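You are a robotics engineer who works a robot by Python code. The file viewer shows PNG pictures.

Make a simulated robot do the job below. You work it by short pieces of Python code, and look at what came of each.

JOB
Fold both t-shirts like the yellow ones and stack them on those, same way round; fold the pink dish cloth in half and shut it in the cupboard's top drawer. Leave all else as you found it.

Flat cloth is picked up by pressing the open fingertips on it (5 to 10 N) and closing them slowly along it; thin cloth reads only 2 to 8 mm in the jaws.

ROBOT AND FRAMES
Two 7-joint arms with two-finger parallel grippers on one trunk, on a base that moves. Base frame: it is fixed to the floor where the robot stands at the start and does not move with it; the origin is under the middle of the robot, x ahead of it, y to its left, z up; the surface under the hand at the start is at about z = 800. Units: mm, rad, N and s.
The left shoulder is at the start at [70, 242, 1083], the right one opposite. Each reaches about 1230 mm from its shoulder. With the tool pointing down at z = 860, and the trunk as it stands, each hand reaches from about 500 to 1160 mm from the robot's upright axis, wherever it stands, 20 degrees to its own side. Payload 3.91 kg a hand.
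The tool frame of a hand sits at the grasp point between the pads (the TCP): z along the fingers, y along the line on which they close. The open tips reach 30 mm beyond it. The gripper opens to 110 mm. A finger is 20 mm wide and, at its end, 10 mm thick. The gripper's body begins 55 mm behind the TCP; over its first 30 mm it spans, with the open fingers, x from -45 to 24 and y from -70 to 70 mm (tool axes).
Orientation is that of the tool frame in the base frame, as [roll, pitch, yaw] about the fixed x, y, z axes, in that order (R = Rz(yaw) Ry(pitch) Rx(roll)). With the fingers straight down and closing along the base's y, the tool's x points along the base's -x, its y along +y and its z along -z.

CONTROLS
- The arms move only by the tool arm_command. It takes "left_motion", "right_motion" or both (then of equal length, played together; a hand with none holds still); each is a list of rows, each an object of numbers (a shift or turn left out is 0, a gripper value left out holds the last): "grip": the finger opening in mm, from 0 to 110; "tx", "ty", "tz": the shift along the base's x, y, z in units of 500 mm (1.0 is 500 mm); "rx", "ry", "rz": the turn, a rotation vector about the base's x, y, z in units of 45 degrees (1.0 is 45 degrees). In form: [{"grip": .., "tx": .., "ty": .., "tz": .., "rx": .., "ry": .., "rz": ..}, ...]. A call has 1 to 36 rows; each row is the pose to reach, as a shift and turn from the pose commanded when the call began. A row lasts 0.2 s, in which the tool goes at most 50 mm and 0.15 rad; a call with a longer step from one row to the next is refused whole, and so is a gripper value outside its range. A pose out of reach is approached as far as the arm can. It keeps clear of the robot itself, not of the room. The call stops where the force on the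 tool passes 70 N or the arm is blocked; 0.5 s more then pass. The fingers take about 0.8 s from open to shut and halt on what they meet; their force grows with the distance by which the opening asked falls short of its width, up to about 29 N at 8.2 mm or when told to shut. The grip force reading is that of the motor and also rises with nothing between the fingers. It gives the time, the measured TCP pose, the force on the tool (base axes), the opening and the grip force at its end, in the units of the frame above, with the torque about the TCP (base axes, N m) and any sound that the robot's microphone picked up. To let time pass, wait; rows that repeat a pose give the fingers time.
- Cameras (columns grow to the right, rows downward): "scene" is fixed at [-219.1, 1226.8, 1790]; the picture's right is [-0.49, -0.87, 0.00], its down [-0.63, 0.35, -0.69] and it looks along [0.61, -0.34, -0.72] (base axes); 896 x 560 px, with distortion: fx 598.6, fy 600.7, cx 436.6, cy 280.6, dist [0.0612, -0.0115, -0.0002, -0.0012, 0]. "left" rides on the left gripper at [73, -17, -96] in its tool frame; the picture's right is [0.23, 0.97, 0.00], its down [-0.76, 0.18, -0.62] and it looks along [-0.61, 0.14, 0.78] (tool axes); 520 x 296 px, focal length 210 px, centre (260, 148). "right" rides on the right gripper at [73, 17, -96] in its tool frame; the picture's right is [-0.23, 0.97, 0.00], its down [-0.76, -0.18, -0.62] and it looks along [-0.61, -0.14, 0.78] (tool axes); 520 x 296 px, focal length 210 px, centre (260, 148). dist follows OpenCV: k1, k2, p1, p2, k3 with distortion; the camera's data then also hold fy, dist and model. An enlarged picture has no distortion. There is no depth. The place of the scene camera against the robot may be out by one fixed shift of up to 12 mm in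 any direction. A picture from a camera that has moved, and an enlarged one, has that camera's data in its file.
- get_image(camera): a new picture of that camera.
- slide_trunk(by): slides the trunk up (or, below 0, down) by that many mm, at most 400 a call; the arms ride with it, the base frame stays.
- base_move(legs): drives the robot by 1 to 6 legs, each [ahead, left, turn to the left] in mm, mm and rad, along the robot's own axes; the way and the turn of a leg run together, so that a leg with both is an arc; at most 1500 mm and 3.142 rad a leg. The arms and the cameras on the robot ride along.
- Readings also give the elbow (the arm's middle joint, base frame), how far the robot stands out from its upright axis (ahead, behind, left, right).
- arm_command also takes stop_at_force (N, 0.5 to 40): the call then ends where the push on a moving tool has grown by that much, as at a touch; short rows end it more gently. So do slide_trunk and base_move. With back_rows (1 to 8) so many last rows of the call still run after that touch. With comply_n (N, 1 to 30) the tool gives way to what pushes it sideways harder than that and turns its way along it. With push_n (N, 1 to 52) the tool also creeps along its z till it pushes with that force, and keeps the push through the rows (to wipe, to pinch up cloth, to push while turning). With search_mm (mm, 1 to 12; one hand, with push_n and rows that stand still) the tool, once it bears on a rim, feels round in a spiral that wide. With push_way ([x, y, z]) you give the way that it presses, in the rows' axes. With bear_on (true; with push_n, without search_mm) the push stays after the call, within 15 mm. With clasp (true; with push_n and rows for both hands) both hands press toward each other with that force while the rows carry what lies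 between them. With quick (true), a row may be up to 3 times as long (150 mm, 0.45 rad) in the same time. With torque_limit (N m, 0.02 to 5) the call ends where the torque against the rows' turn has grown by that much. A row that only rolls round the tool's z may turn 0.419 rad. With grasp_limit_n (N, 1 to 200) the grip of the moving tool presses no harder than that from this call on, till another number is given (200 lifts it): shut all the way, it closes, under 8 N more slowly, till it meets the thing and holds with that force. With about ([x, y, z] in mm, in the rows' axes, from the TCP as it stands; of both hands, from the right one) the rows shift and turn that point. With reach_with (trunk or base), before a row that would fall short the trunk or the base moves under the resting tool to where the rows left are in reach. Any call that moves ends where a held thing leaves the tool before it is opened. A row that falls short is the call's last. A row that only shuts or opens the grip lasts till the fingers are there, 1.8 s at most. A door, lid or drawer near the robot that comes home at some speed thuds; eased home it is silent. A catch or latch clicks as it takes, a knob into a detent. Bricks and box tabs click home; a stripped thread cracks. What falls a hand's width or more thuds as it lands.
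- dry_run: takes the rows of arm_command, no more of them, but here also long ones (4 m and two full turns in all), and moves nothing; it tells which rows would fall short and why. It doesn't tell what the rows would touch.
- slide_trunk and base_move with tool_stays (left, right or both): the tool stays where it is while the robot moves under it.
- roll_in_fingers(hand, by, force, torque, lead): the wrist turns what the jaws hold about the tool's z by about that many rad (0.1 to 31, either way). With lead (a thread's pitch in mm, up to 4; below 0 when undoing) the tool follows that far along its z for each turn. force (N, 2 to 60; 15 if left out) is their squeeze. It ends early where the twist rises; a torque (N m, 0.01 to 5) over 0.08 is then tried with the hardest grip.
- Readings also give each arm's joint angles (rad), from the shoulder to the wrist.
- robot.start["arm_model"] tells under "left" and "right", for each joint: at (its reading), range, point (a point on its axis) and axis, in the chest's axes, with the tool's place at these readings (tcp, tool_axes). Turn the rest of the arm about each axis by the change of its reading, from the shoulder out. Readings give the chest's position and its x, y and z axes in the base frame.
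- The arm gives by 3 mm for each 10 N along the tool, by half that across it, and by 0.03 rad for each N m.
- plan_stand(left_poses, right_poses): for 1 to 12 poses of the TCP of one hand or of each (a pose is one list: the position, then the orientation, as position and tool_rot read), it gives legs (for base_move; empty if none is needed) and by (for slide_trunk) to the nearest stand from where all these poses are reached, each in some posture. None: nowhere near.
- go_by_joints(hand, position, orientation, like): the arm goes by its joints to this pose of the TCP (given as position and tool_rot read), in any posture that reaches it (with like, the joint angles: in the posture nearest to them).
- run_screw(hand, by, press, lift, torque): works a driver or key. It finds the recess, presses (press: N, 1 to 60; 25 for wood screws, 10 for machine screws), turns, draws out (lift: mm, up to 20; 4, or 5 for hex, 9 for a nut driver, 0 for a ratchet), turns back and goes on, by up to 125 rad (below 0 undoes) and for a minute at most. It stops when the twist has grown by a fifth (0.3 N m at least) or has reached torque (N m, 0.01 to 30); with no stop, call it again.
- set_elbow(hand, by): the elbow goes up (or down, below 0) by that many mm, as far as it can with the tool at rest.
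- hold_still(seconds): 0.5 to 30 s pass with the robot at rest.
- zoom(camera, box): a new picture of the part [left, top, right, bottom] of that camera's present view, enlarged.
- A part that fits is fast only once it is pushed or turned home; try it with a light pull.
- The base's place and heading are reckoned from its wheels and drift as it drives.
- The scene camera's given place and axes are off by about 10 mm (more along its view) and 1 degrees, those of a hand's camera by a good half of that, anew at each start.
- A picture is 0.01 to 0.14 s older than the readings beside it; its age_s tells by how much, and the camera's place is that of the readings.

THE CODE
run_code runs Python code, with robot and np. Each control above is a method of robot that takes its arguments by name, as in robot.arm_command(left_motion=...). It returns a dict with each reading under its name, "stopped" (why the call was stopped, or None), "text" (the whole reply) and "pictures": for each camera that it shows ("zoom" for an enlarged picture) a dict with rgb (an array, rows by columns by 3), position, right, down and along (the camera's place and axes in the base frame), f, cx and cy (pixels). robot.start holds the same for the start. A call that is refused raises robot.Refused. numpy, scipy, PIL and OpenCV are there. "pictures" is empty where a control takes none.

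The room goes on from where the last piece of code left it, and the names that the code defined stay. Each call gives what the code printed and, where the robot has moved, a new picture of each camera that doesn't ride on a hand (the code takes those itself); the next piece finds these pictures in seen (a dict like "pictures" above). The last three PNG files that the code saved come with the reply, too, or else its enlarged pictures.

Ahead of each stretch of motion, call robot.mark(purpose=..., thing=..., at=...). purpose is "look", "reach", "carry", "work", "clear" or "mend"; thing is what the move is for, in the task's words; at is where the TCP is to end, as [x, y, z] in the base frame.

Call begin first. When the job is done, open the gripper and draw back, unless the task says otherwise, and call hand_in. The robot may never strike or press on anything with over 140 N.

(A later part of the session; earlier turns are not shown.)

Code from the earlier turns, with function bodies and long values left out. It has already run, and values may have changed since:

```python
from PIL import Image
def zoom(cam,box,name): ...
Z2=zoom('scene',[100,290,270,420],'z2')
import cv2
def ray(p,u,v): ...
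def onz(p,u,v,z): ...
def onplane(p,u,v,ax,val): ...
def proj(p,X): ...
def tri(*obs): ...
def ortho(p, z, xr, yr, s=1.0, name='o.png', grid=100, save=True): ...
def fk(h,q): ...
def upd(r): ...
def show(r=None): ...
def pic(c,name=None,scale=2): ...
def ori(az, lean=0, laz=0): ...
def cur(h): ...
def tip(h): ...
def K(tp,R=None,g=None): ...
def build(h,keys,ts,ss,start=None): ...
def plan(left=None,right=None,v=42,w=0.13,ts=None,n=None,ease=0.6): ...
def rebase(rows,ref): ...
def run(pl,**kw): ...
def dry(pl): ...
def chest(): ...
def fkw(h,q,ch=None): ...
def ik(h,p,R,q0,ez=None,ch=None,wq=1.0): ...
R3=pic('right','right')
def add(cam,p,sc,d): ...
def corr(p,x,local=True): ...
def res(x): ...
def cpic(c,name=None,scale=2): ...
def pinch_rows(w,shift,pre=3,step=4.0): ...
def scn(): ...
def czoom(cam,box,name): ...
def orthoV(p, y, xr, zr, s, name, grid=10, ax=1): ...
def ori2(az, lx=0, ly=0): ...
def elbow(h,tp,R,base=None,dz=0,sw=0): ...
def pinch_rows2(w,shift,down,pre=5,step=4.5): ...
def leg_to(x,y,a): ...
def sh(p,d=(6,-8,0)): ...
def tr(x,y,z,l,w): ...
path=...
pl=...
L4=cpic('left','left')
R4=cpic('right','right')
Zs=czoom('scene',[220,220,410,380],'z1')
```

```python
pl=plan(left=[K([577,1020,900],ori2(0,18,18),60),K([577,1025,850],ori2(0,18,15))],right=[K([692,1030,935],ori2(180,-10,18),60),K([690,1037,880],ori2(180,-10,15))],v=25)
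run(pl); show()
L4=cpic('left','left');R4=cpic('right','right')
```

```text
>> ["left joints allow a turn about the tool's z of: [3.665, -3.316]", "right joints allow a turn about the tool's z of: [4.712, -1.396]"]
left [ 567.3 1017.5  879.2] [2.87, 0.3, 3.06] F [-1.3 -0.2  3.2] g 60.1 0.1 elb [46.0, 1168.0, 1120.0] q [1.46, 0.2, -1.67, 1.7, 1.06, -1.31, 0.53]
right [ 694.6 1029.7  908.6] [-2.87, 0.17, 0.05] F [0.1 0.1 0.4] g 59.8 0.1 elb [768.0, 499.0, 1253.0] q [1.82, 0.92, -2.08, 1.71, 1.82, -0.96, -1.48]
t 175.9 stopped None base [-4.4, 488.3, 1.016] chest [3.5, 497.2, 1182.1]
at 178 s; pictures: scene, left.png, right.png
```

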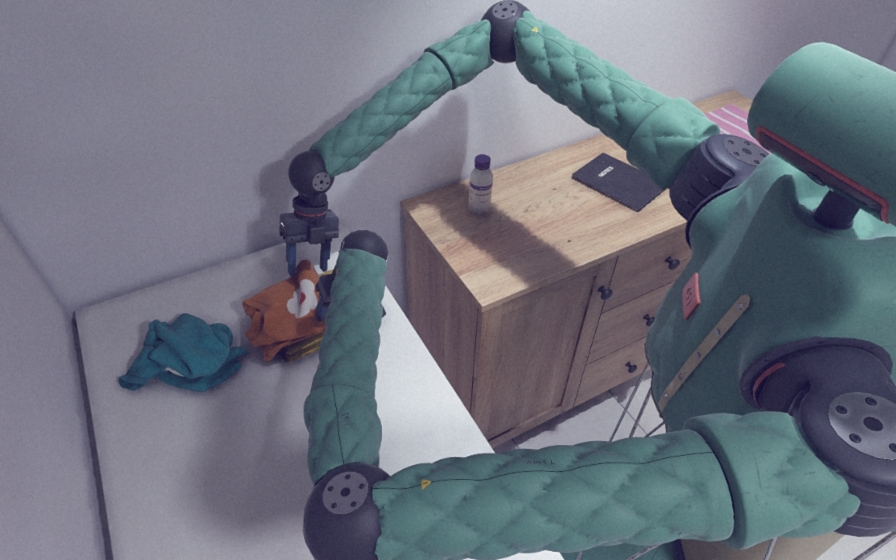

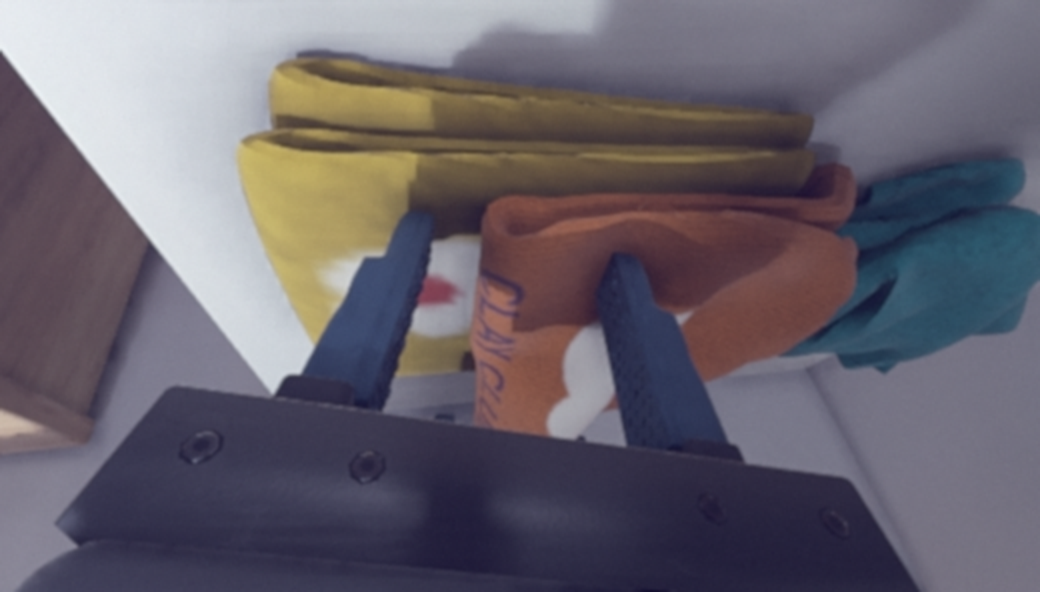

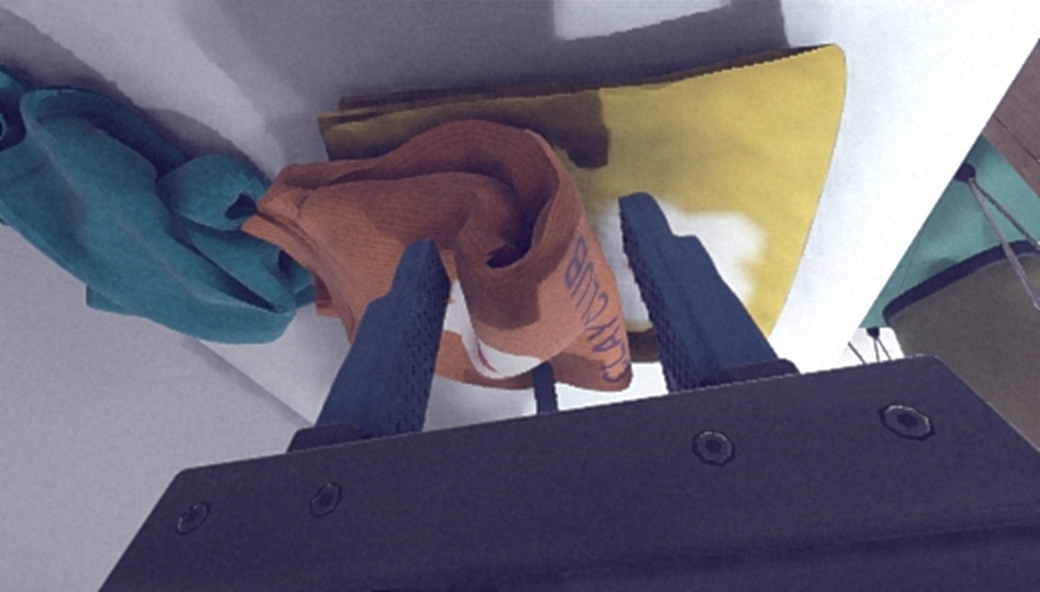

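```python
run(plan(left=[K([577,1026,854],None,50),K([577,1022,851],None,25),K([577,1020,848],None,0),K([577,1020,848],None,0)],
         right=[K([690,1037,878],None,50),K([690,1035,875],None,25),K([690,1034,874],None,0),K([690,1034,874],None,0)],ts=[0,2,6,10,12],n=12,ease=0)); show()
L4=cpic('left','left');R4=cpic('right','right')
```

```text
>> ["left joints allow a turn about the tool's z of: [3.665, -3.316]", "right joints allow a turn about the tool's z of: [4.712, -1.396]"]
left [ 567.6 1014.3  878.6] [2.86, 0.31, 3.06] F [-0.6  2.9 10.4] g 8.8 11.5 elb [48.0, 1167.0, 1119.0] q [1.46, 0.2, -1.67, 1.7, 1.04, -1.31, 0.54]
right [ 696.3 1026.4  902.7] [-2.88, 0.17, 0.05] F [-0.4  0.2  0.5] g 8.7 10.0 elb [769.0, 497.0, 1249.0] q [1.81, 0.92, -2.07, 1.71, 1.82, -0.96, -1.49]
t 188.3 stopped None base [-4.4, 488.3, 1.016] chest [3.0, 497.0, 1182.3]
at 188 s; pictures: scene, left.png, right.png
```

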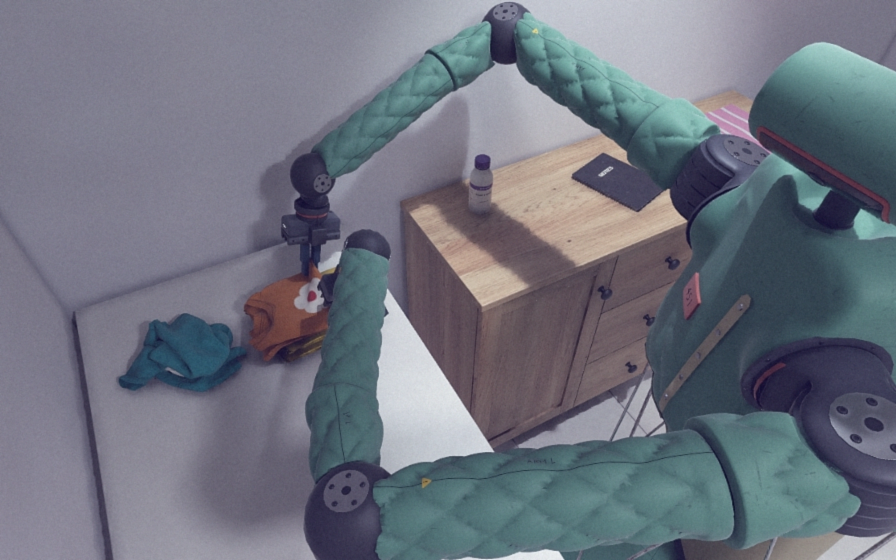

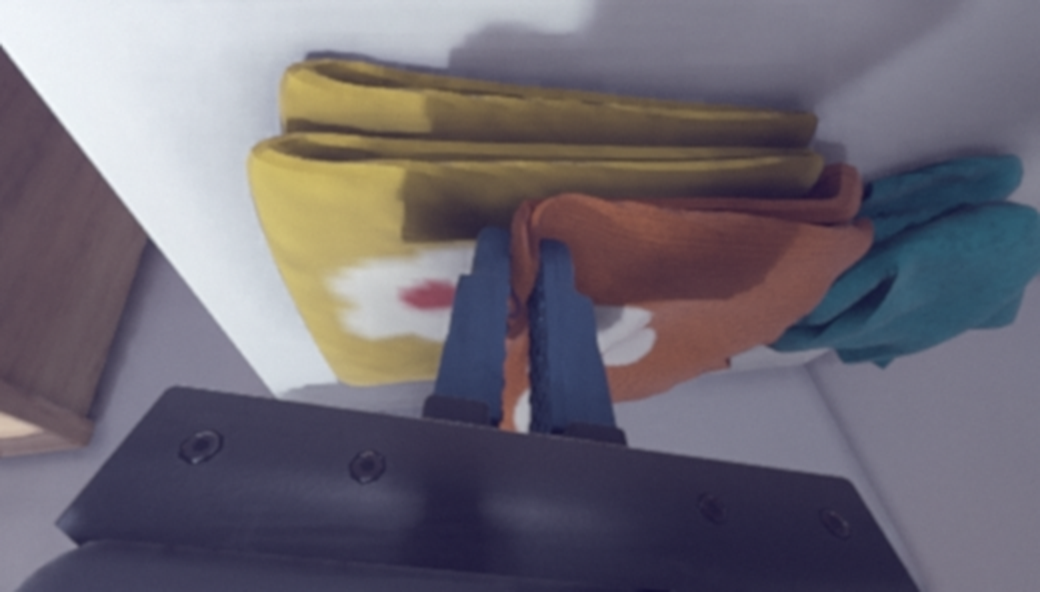

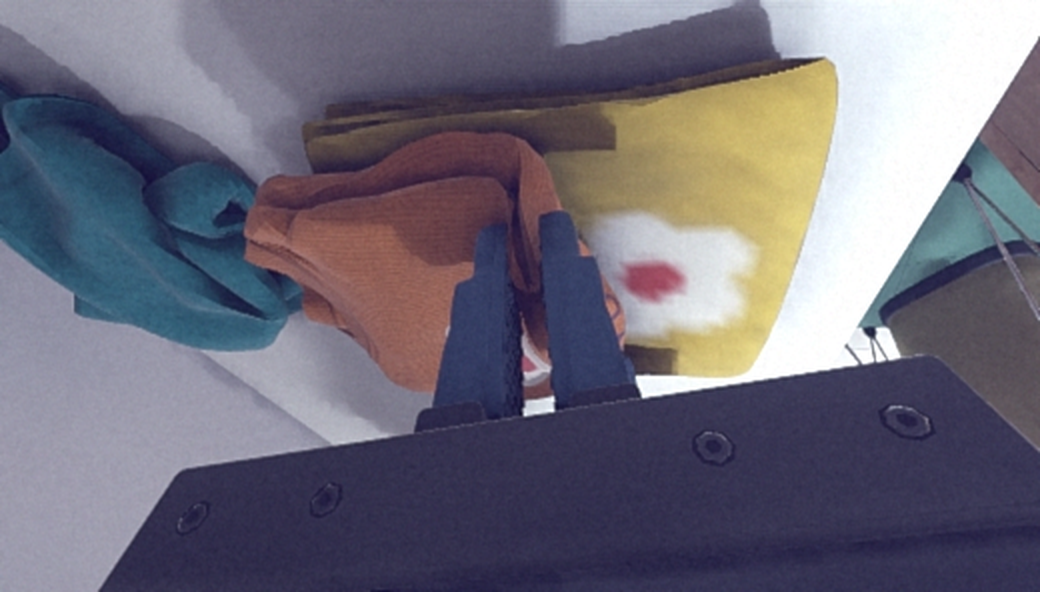

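```python
run(plan(left=[K([577,1022,885],ori2(0,18,20)),K([577,1005,935],ori2(0,18,30)),K([577,975,935],ori2(0,18,38))],
         right=[K([690,1034,895],ori2(180,-10,20)),K([688,1012,932],ori2(180,-10,30)),K([687,982,931],ori2(180,-10,38))],v=16)); show()
L4=cpic('left','left');R4=cpic('right','right')
Zs=czoom('scene',[220,220,410,380],'z1')
```

```text
>> ["left joints allow a turn about the tool's z of: [4.014, -3.316]", "right joints allow a turn about the tool's z of: [4.538, -1.396]"]
left [567.6 956.5 953. ] [2.46, 0.24, 2.94] F [ 0.2  0.9 -0.8] g 7.6 8.3 elb [108.0, 1139.0, 1198.0] q [1.61, 0.07, -1.76, 1.82, 0.86, -1.58, 0.68]
right [691.6 964.5 954.5] [-2.47, 0.14, 0.1] F [-0.2  0.6  0.2] g 8.6 10.4 elb [774.0, 360.0, 1228.0] q [1.83, 1.18, -2.03, 1.96, 1.65, -0.65, -1.47]
t 191.2 stopped None base [-4.4, 488.3, 1.016] chest [4.6, 495.4, 1182.8]
at 192 s; pictures: scene, left.png, right.png, z1.png
```

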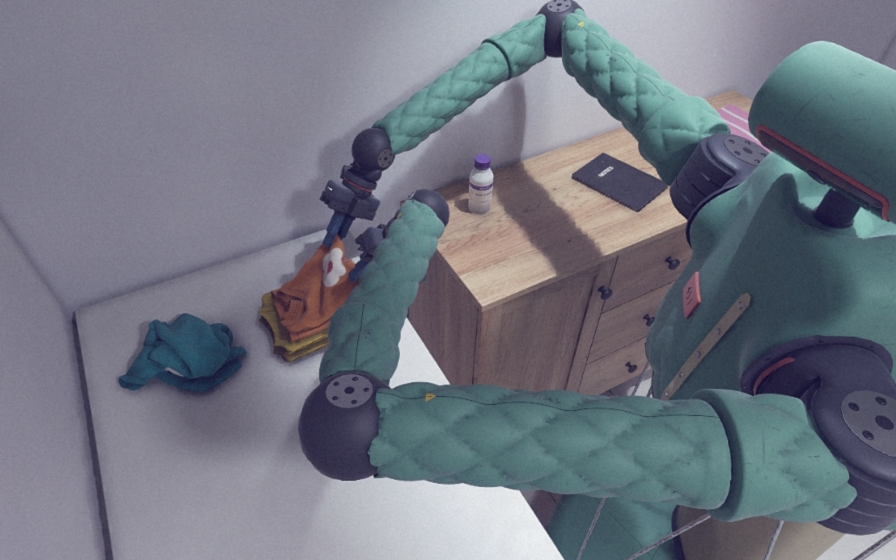

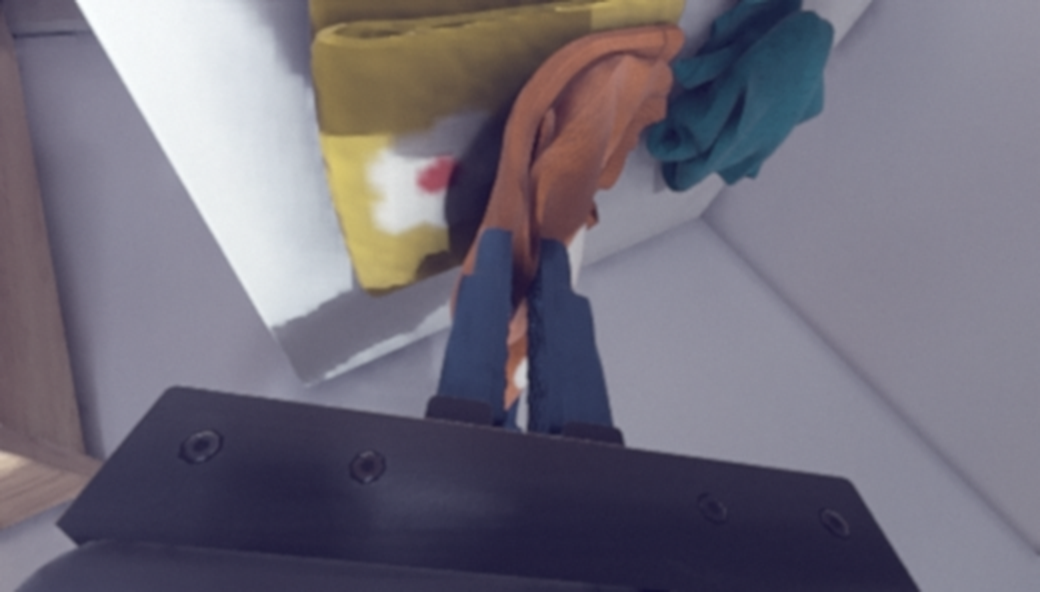

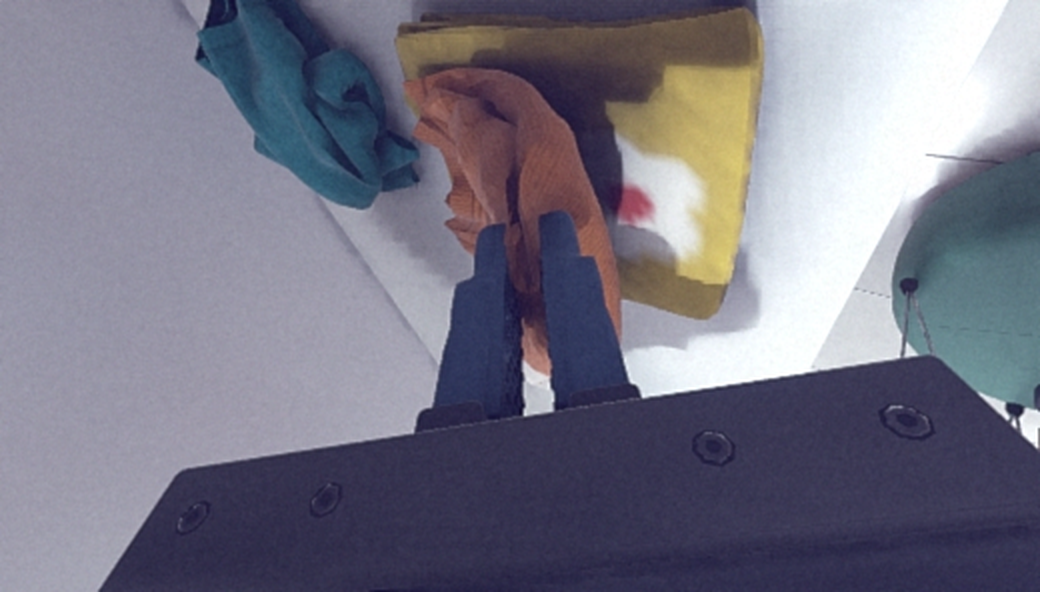

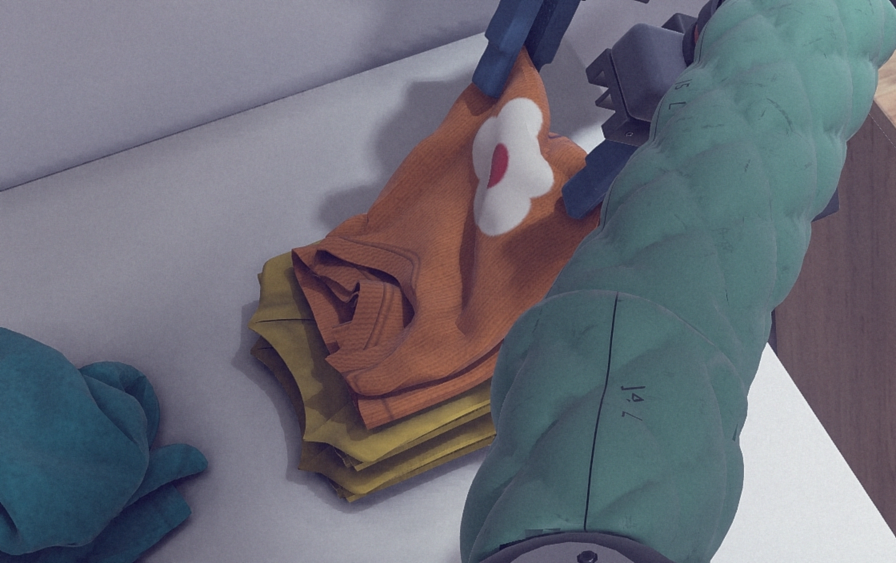

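```python
Zs=czoom('scene',[255,280,335,365],'z1')
Zl=czoom('left',[220,0,370,150],'z2');Zr=czoom('right',[180,10,330,160],'z3')
```

```text
at 192 s; pictures: z1.png, z2.png, z3.png
```

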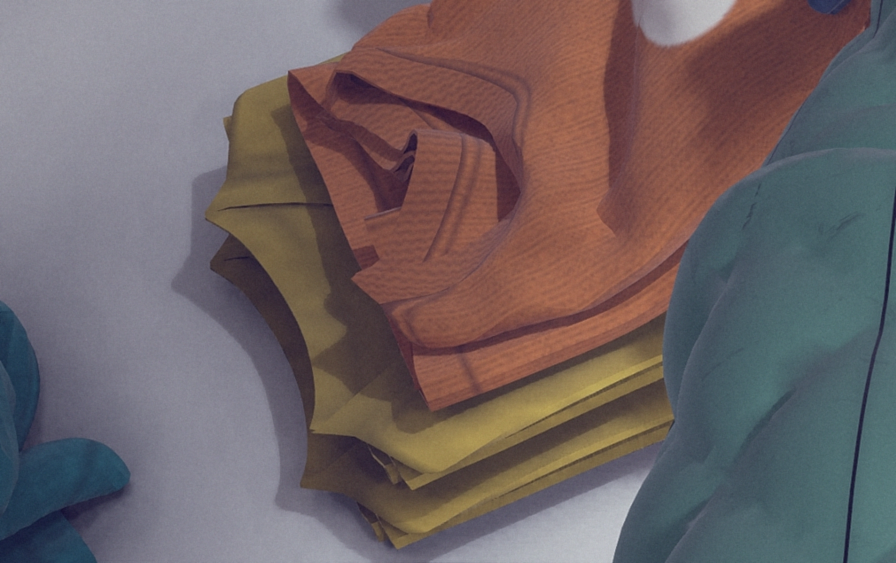

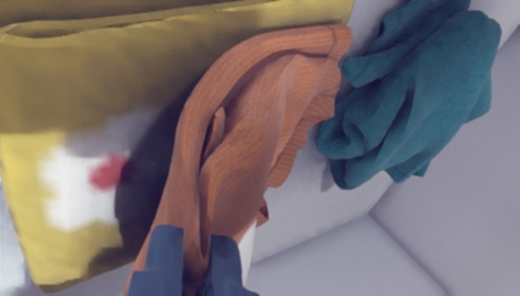

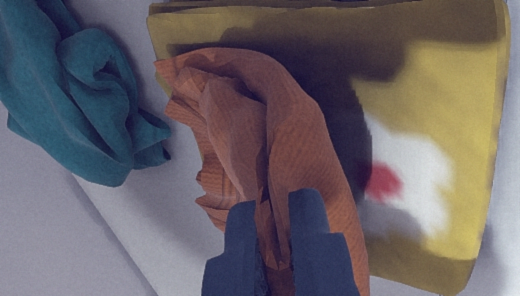

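```python
run(plan(left=[K([572,1030,1000],ori2(0,18,25)),K([567,1100,1065],ori2(0,18,8))],
         right=[K([692,1034,997],ori2(180,-10,25)),K([696,1100,1060],ori2(180,-10,8))],v=25)); show()
L4=cpic('left','left');R4=cpic('right','right')
Zs=czoom('scene',[200,170,410,380],'z1')
```

```text
>> ["left joints allow a turn about the tool's z of: [3.316, -2.793]", "right joints allow a turn about the tool's z of: [4.712, -1.396]"]
left [ 558.7 1095.3 1092.9] [2.99, 0.31, 3.09] F [ 3.   0.6 -1.1] g 7.6 8.0 elb [9.0, 1185.0, 1218.0] q [1.63, 0.28, -1.46, 1.62, 1.38, -1.44, 0.31]
right [ 701.  1095.4 1090.1] [-3.0, 0.17, 0.03] F [-1.9  0.4  0.5] g 8.5 9.6 elb [739.0, 561.0, 1331.0] q [1.97, 0.77, -1.99, 1.51, 2.02, -1.3, -1.51]
t 194.3 stopped None base [-4.4, 488.3, 1.016] chest [3.6, 498.7, 1183.2]
at 196 s; pictures: scene, left.png, right.png, z1.png
```

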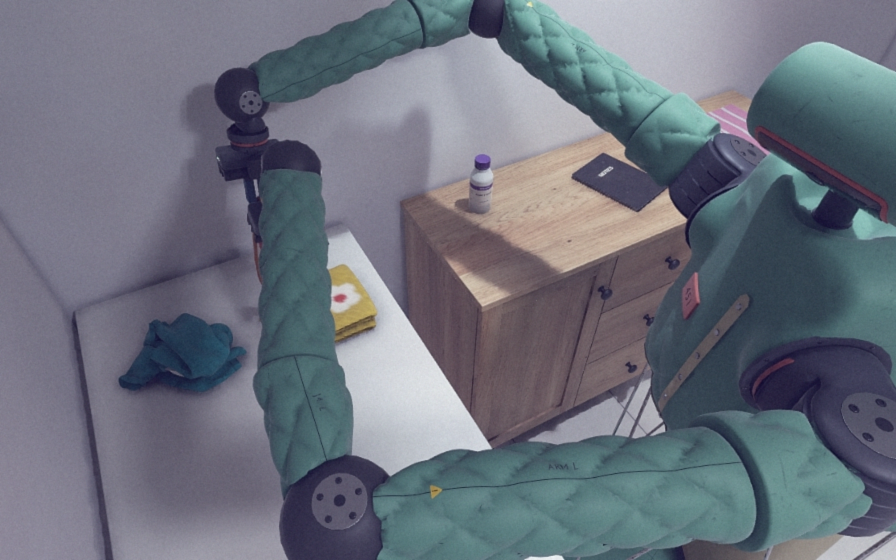

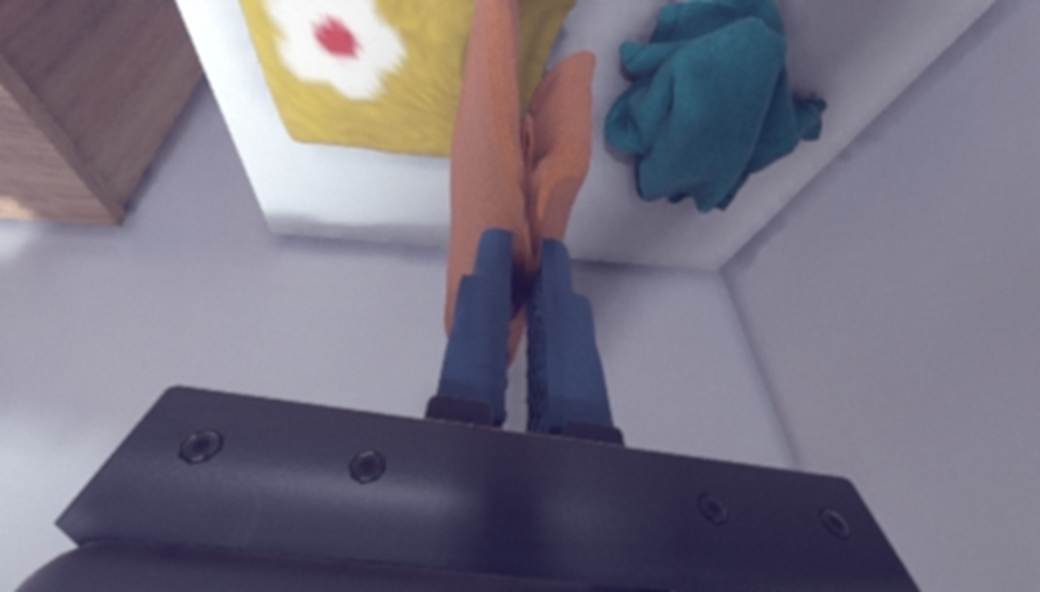

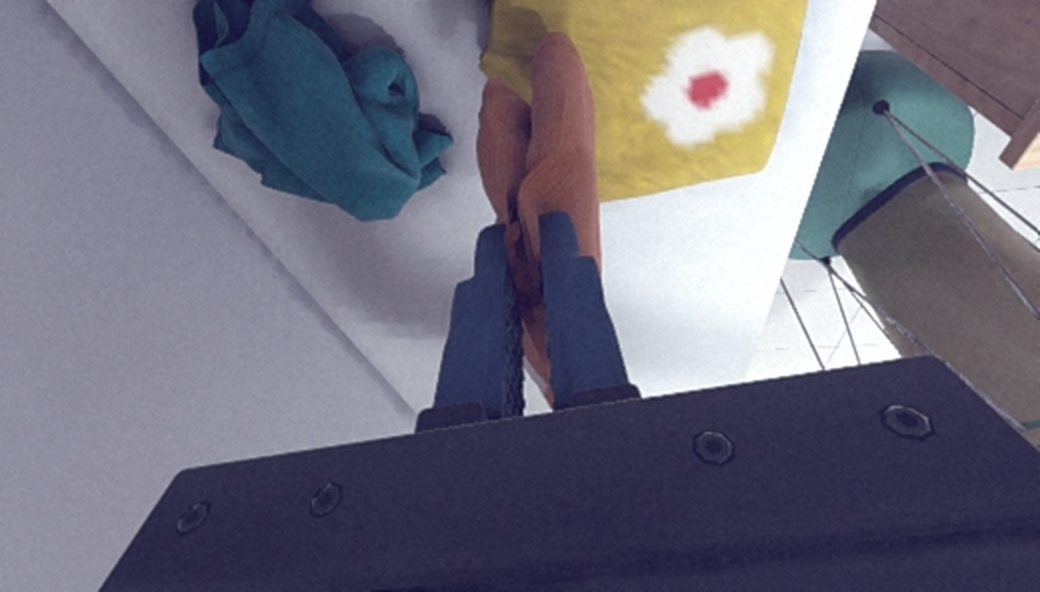

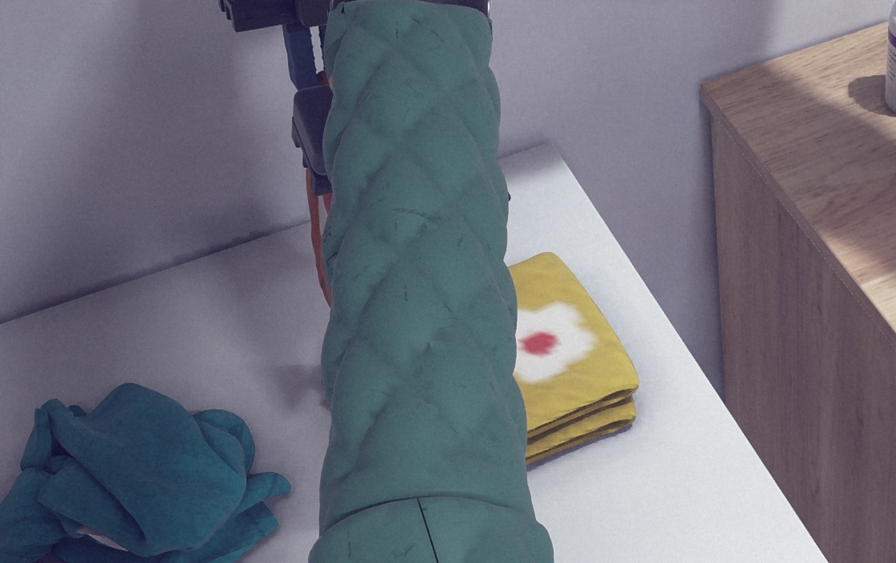

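```python
path=[(1168,1052,10),(1135,1020,18),(1085,975,27),(1032,925,36),(990,887,43),(966,866,48)]
pl=plan(left=[K([567,y,z+2],ori2(0,18,l)) for y,z,l in path],right=[K([694,y+4,z],ori2(180,-10,l)) for y,z,l in path],v=20)
dry(pl);run(pl); show()
L4=cpic('left','left');R4=cpic('right','right')
Zs=czoom('scene',[240,240,400,380],'z1')
```

```text
dry 29 rows: every row is in reach
>> ["left joints allow a turn about the tool's z of: [3.142, -3.316]", "right joints allow a turn about the tool's z of: [4.712, -1.396]"]
left [557.3 944.8 886.9] [2.28, 0.21, 2.9] F [ 2.1  1.4 -0.8] g 7.4 8.2 elb [132.0, 1123.0, 1165.0] q [1.56, 0.02, -1.88, 1.82, 0.67, -1.66, 0.75]
right [700.3 947.8 884.9] [-2.3, 0.12, 0.13] F [-1.6  0.5  0.9] g 8.4 9.3 elb [772.0, 336.0, 1192.0] q [1.69, 1.23, -2.04, 1.96, 1.56, -0.38, -1.55]
t 201.9 stopped None base [-4.4, 488.3, 1.016] chest [4.7, 494.9, 1183.2]
at 203 s; pictures: scene, left.png, right.png, z1.png
```

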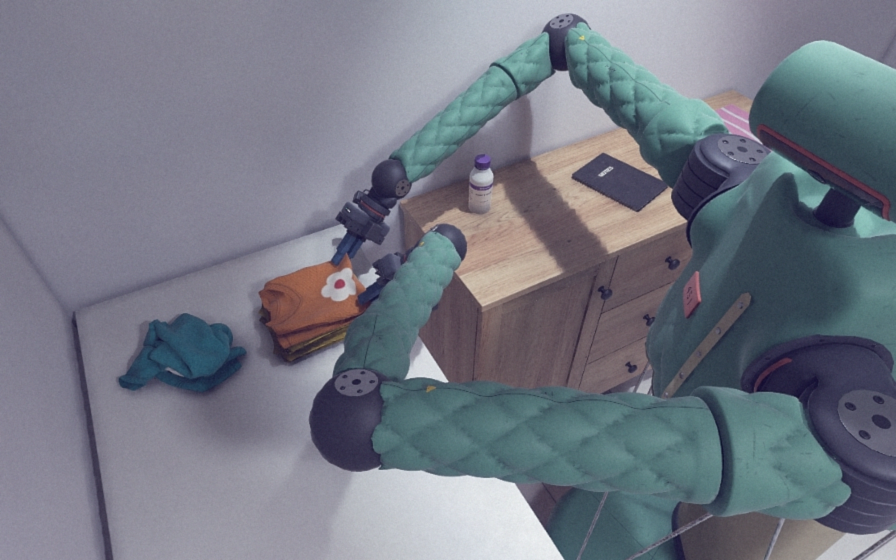

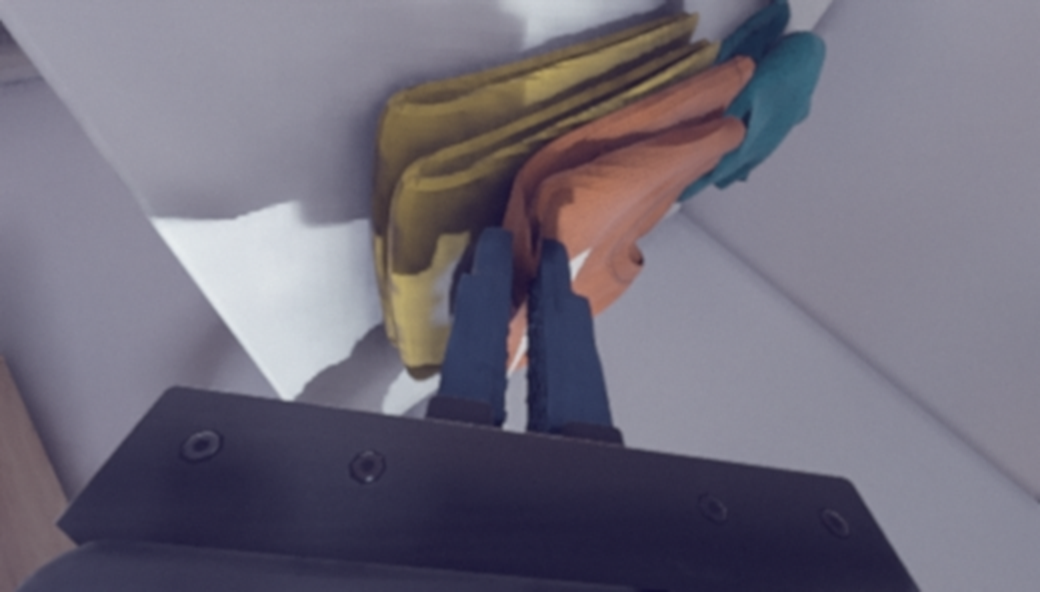

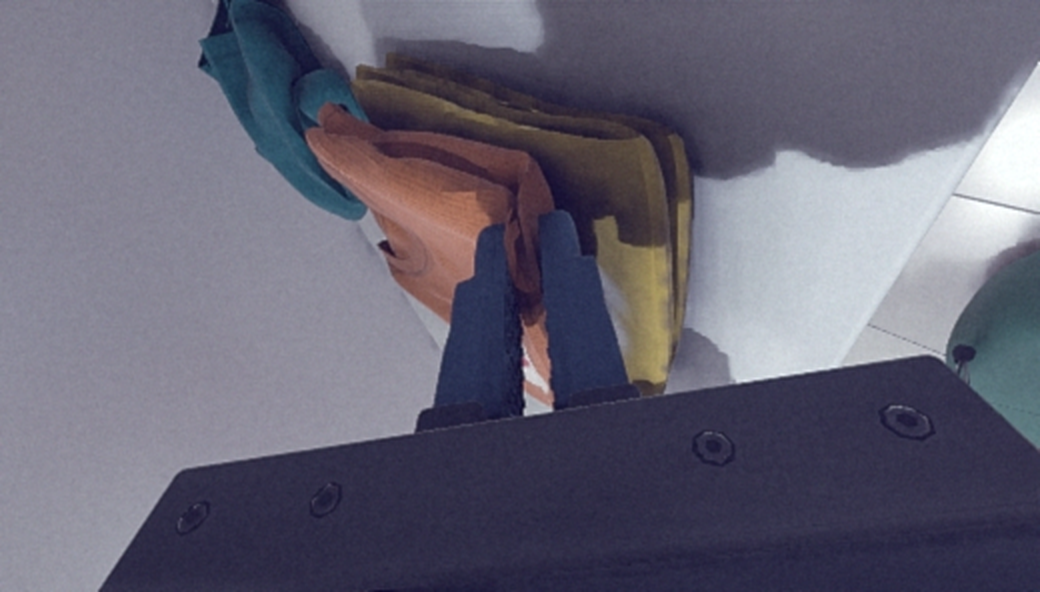

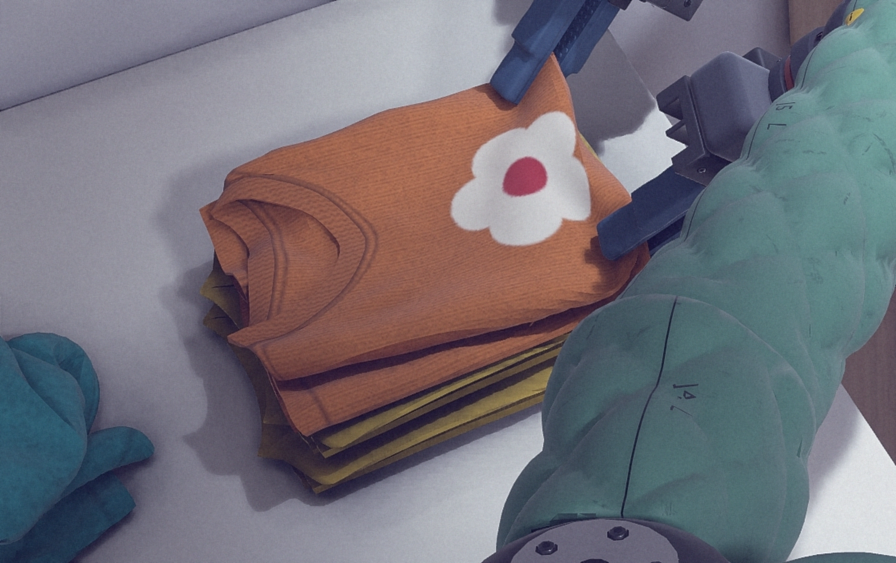

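```python
robot.mark(purpose='clear',thing='orange t-shirt',at=[555,915,990])
path=[(964,864,48,16),(960,866,48,30),(930,888,45,None),(925,960,30,None)]
run(plan(left=[K([568,y,z+1],ori2(0,18,l),g) for y,z,l,g in path],right=[K([692,y+3,z],ori2(180,-10,l),g) for y,z,l,g in path],v=25,ts=[0,2,4,7,11])); show()
L4=cpic('left','left');R4=cpic('right','right')
Zs=czoom('scene',[240,240,400,380],'z1')
```

```text
>> ["left joints allow a turn about the tool's z of: [3.84, -2.793]", "right joints allow a turn about the tool's z of: [4.538, -1.396]"]
left [558.8 911.2 985.6] [2.6, 0.27, 2.98] F [ 0.6  0.4 -0.2] g 30.4 0.1 elb [109.0, 1138.0, 1179.0] q [1.57, 0.07, -1.63, 1.86, 0.95, -1.63, 0.7]
right [696.7 912.6 985.5] [-2.61, 0.15, 0.08] F [0.1 0.3 0.3] g 29.8 0.0 elb [767.0, 321.0, 1233.0] q [1.89, 1.25, -2.0, 2.0, 1.71, -0.87, -1.48]
t 205.7 stopped None base [-4.4, 488.2, 1.016] chest [4.1, 495.4, 1183.6]
at 206 s; pictures: scene, left.png, right.png, z1.png
```

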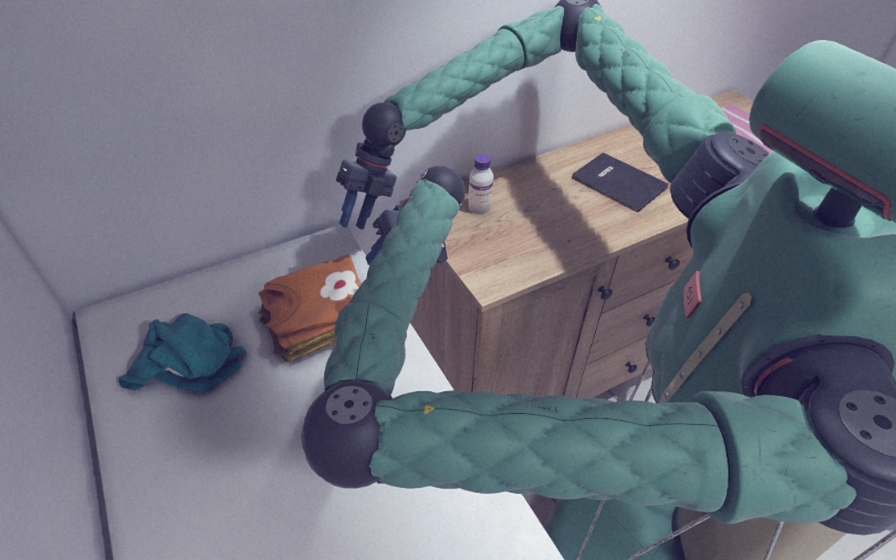

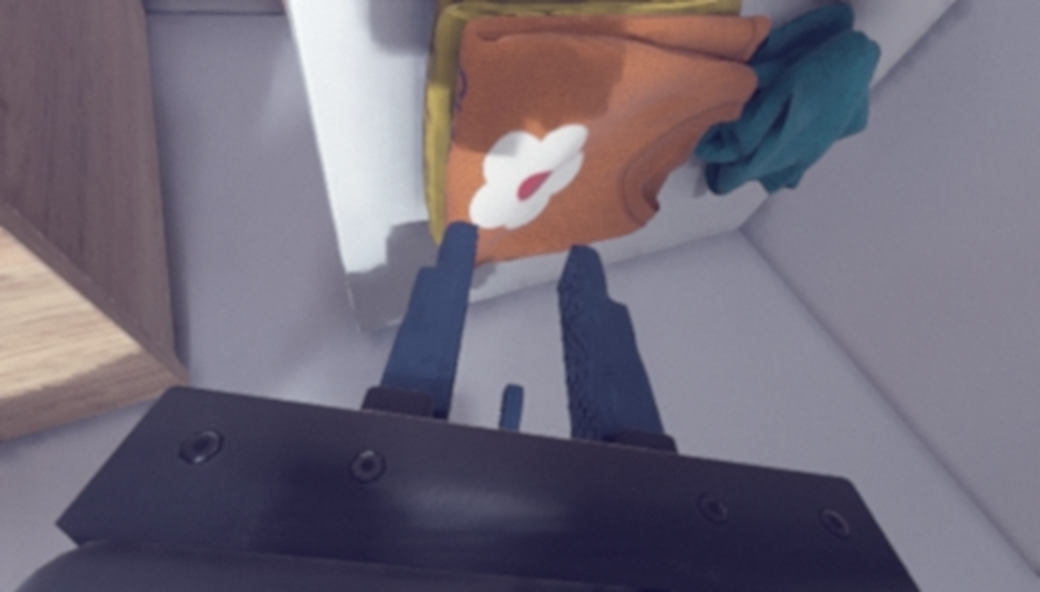

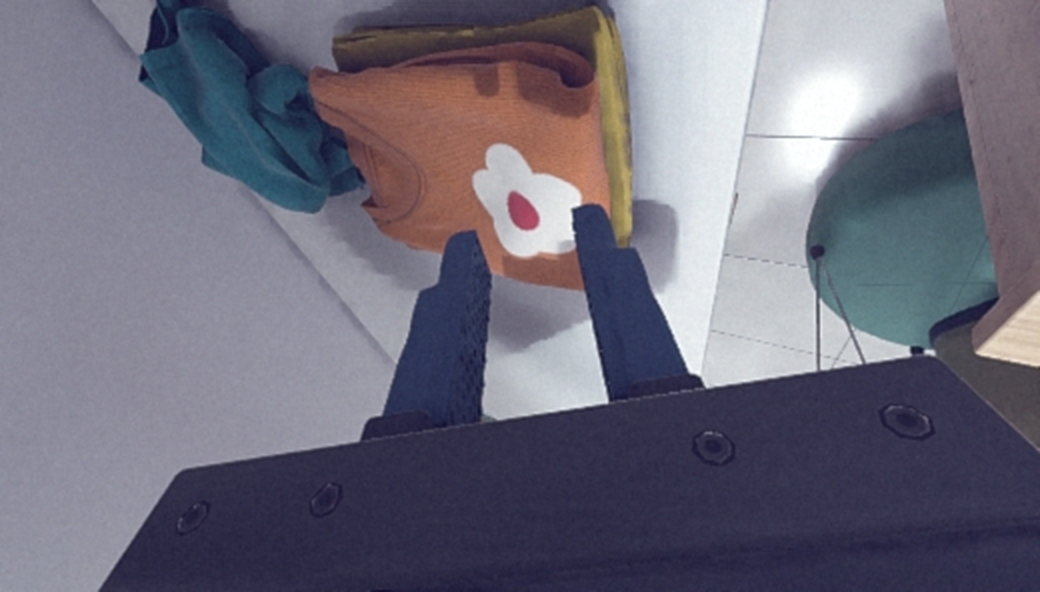

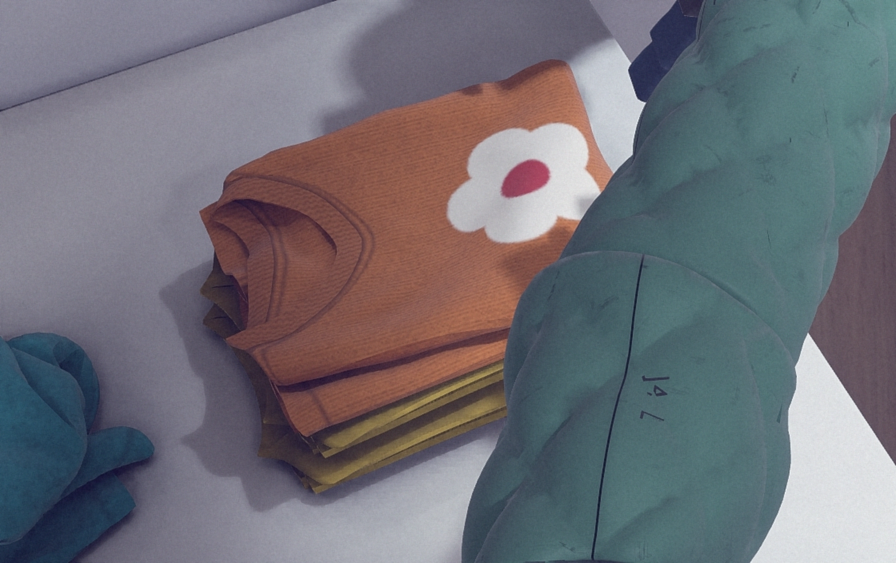

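```python
robot.mark(purpose='reach',thing='teal t-shirt',at=[620,1260,1020])
pl=plan(left=[K([470,1050,1010],ori2(0,12,10),40),K([400,1250,1000],ori2(0,0,0))],right=[K([670,1080,1010],ori2(145,-3,12),40),K([630,1270,1000],ori2(100,0,0))],v=42)
dry(pl);run(pl); show()
L4=cpic('left','left');R4=cpic('right','right')
Zs=czoom('scene',[105,295,265,410],'z1')
```

```text
dry 15 rows: every row is in reach
>> ["left joints allow a turn about the tool's z of: [2.967, -2.967]", "right joints allow a turn about the tool's z of: [3.142, -2.793]"]
left [ 400.4 1250.9 1029.8] [3.14, -0.0, -3.14] F [ 0.6  0.1 -0.4] g 40.4 0.0 elb [-104.0, 1214.0, 1174.0] q [1.54, 0.49, -1.44, 1.54, 1.52, -1.69, 0.03]
right [ 629.7 1271.4 1029.8] [-3.14, 0.0, -1.4] F [0.1 0.1 0.2] g 39.8 0.1 elb [632.0, 765.0, 1321.0] q [1.87, 0.35, -2.07, 1.11, 2.0, -1.35, -0.08]
t 209.8 stopped None base [-4.4, 488.3, 1.016] chest [1.5, 501.8, 1183.6]
at 210 s; pictures: scene, left.png, right.png, z1.png
```

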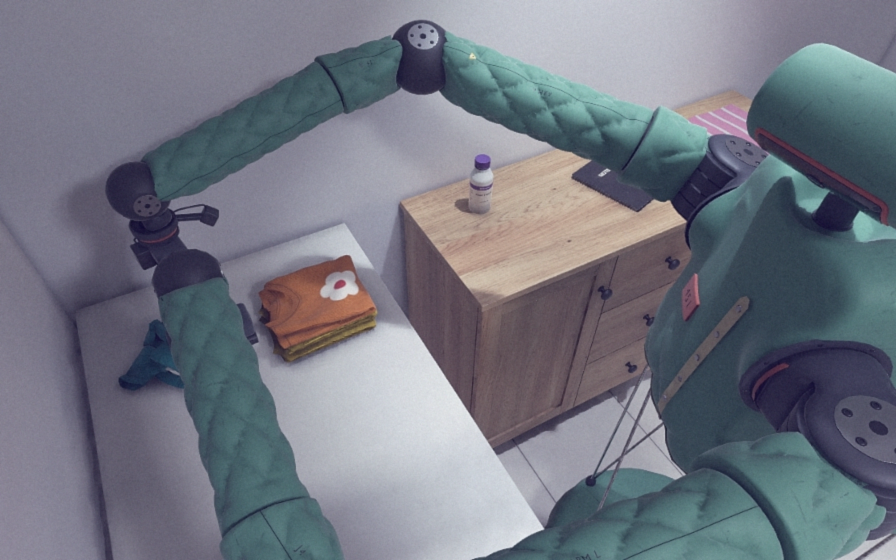

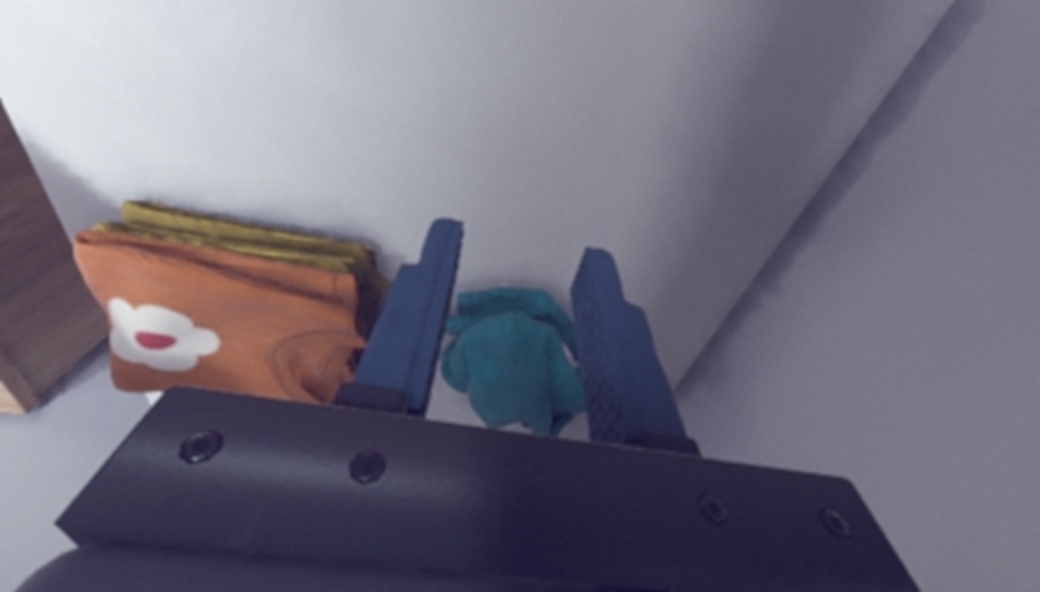

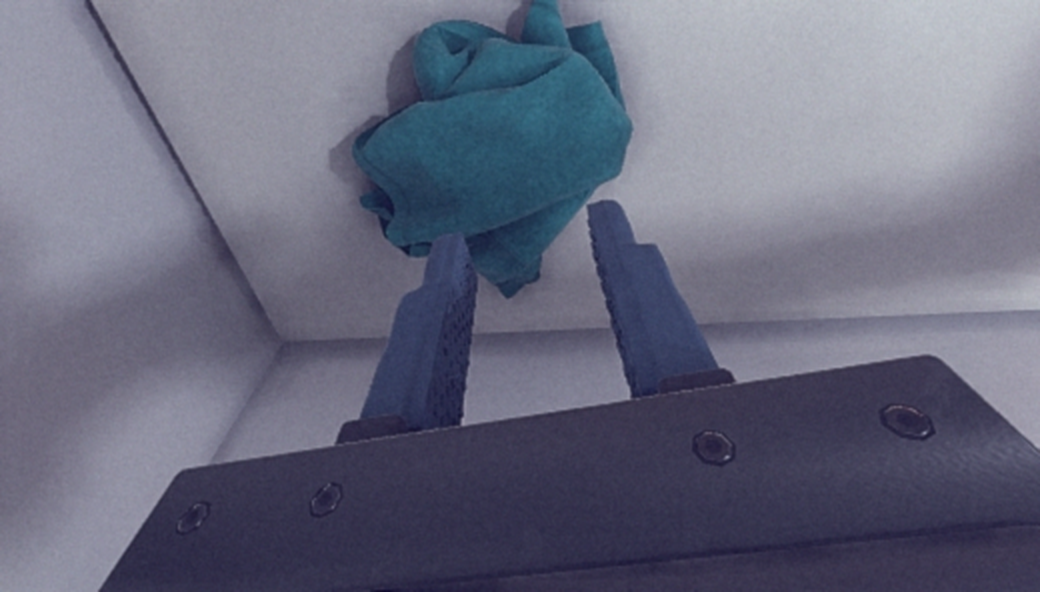

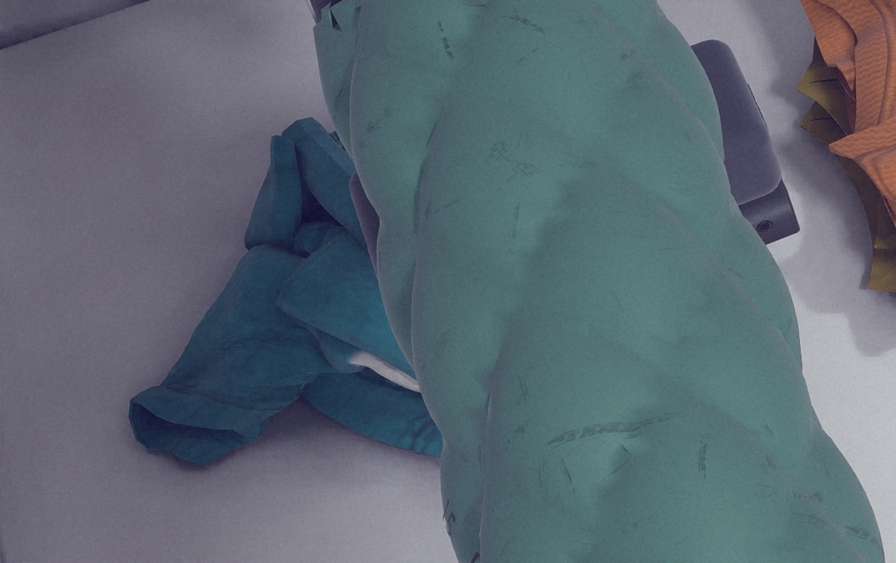

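```python
def enh(p,name,box=None,sc=1,lo=None,hi=None):
    im=p['rgb'] if isinstance(p,dict) else p
    if box: im=im[box[1]:box[3],box[0]:box[2]]
    f=cv2.GaussianBlur(im.astype('f4'),(0,0),0.7)
    g=f[...,1]*0.5+f[...,2]*0.5
    m=(f[...,1]-f[...,0]>12)&(f[...,2]-f[...,1]>-5)
    if m.sum()>50: lo_,hi_=np.percentile(g[m],[0.5,99.5])
    else: lo_,hi_=0,255
    o=np.clip((f-lo_*0.8)/(hi_*1.05-lo_*0.8),0,1)*255
    o=np.where(cv2.dilate(m.astype('u1'),np.ones((3,3)))[...,None]>0,np.stack([o[...,1]*0.75,o[...,1],o[...,2]],-1),np.clip(f*1.3,0,255))
    o=cv2.resize(o,None,fx=sc,fy=sc,interpolation=cv2.INTER_CUBIC)
    Image.fromarray(np.clip(o,0,255).astype('u1')).save(name+'.png')
enh(Z2,'z1',[140,80,730,460],2)
enh(R3,'z2',[0,10,200,240],4)
Zl=czoom('left',[205,135,315,225],None); enh(Zl,'z3',None,2)
```

```text
at 210 s; pictures: z1.png, z2.png, z3.png
```

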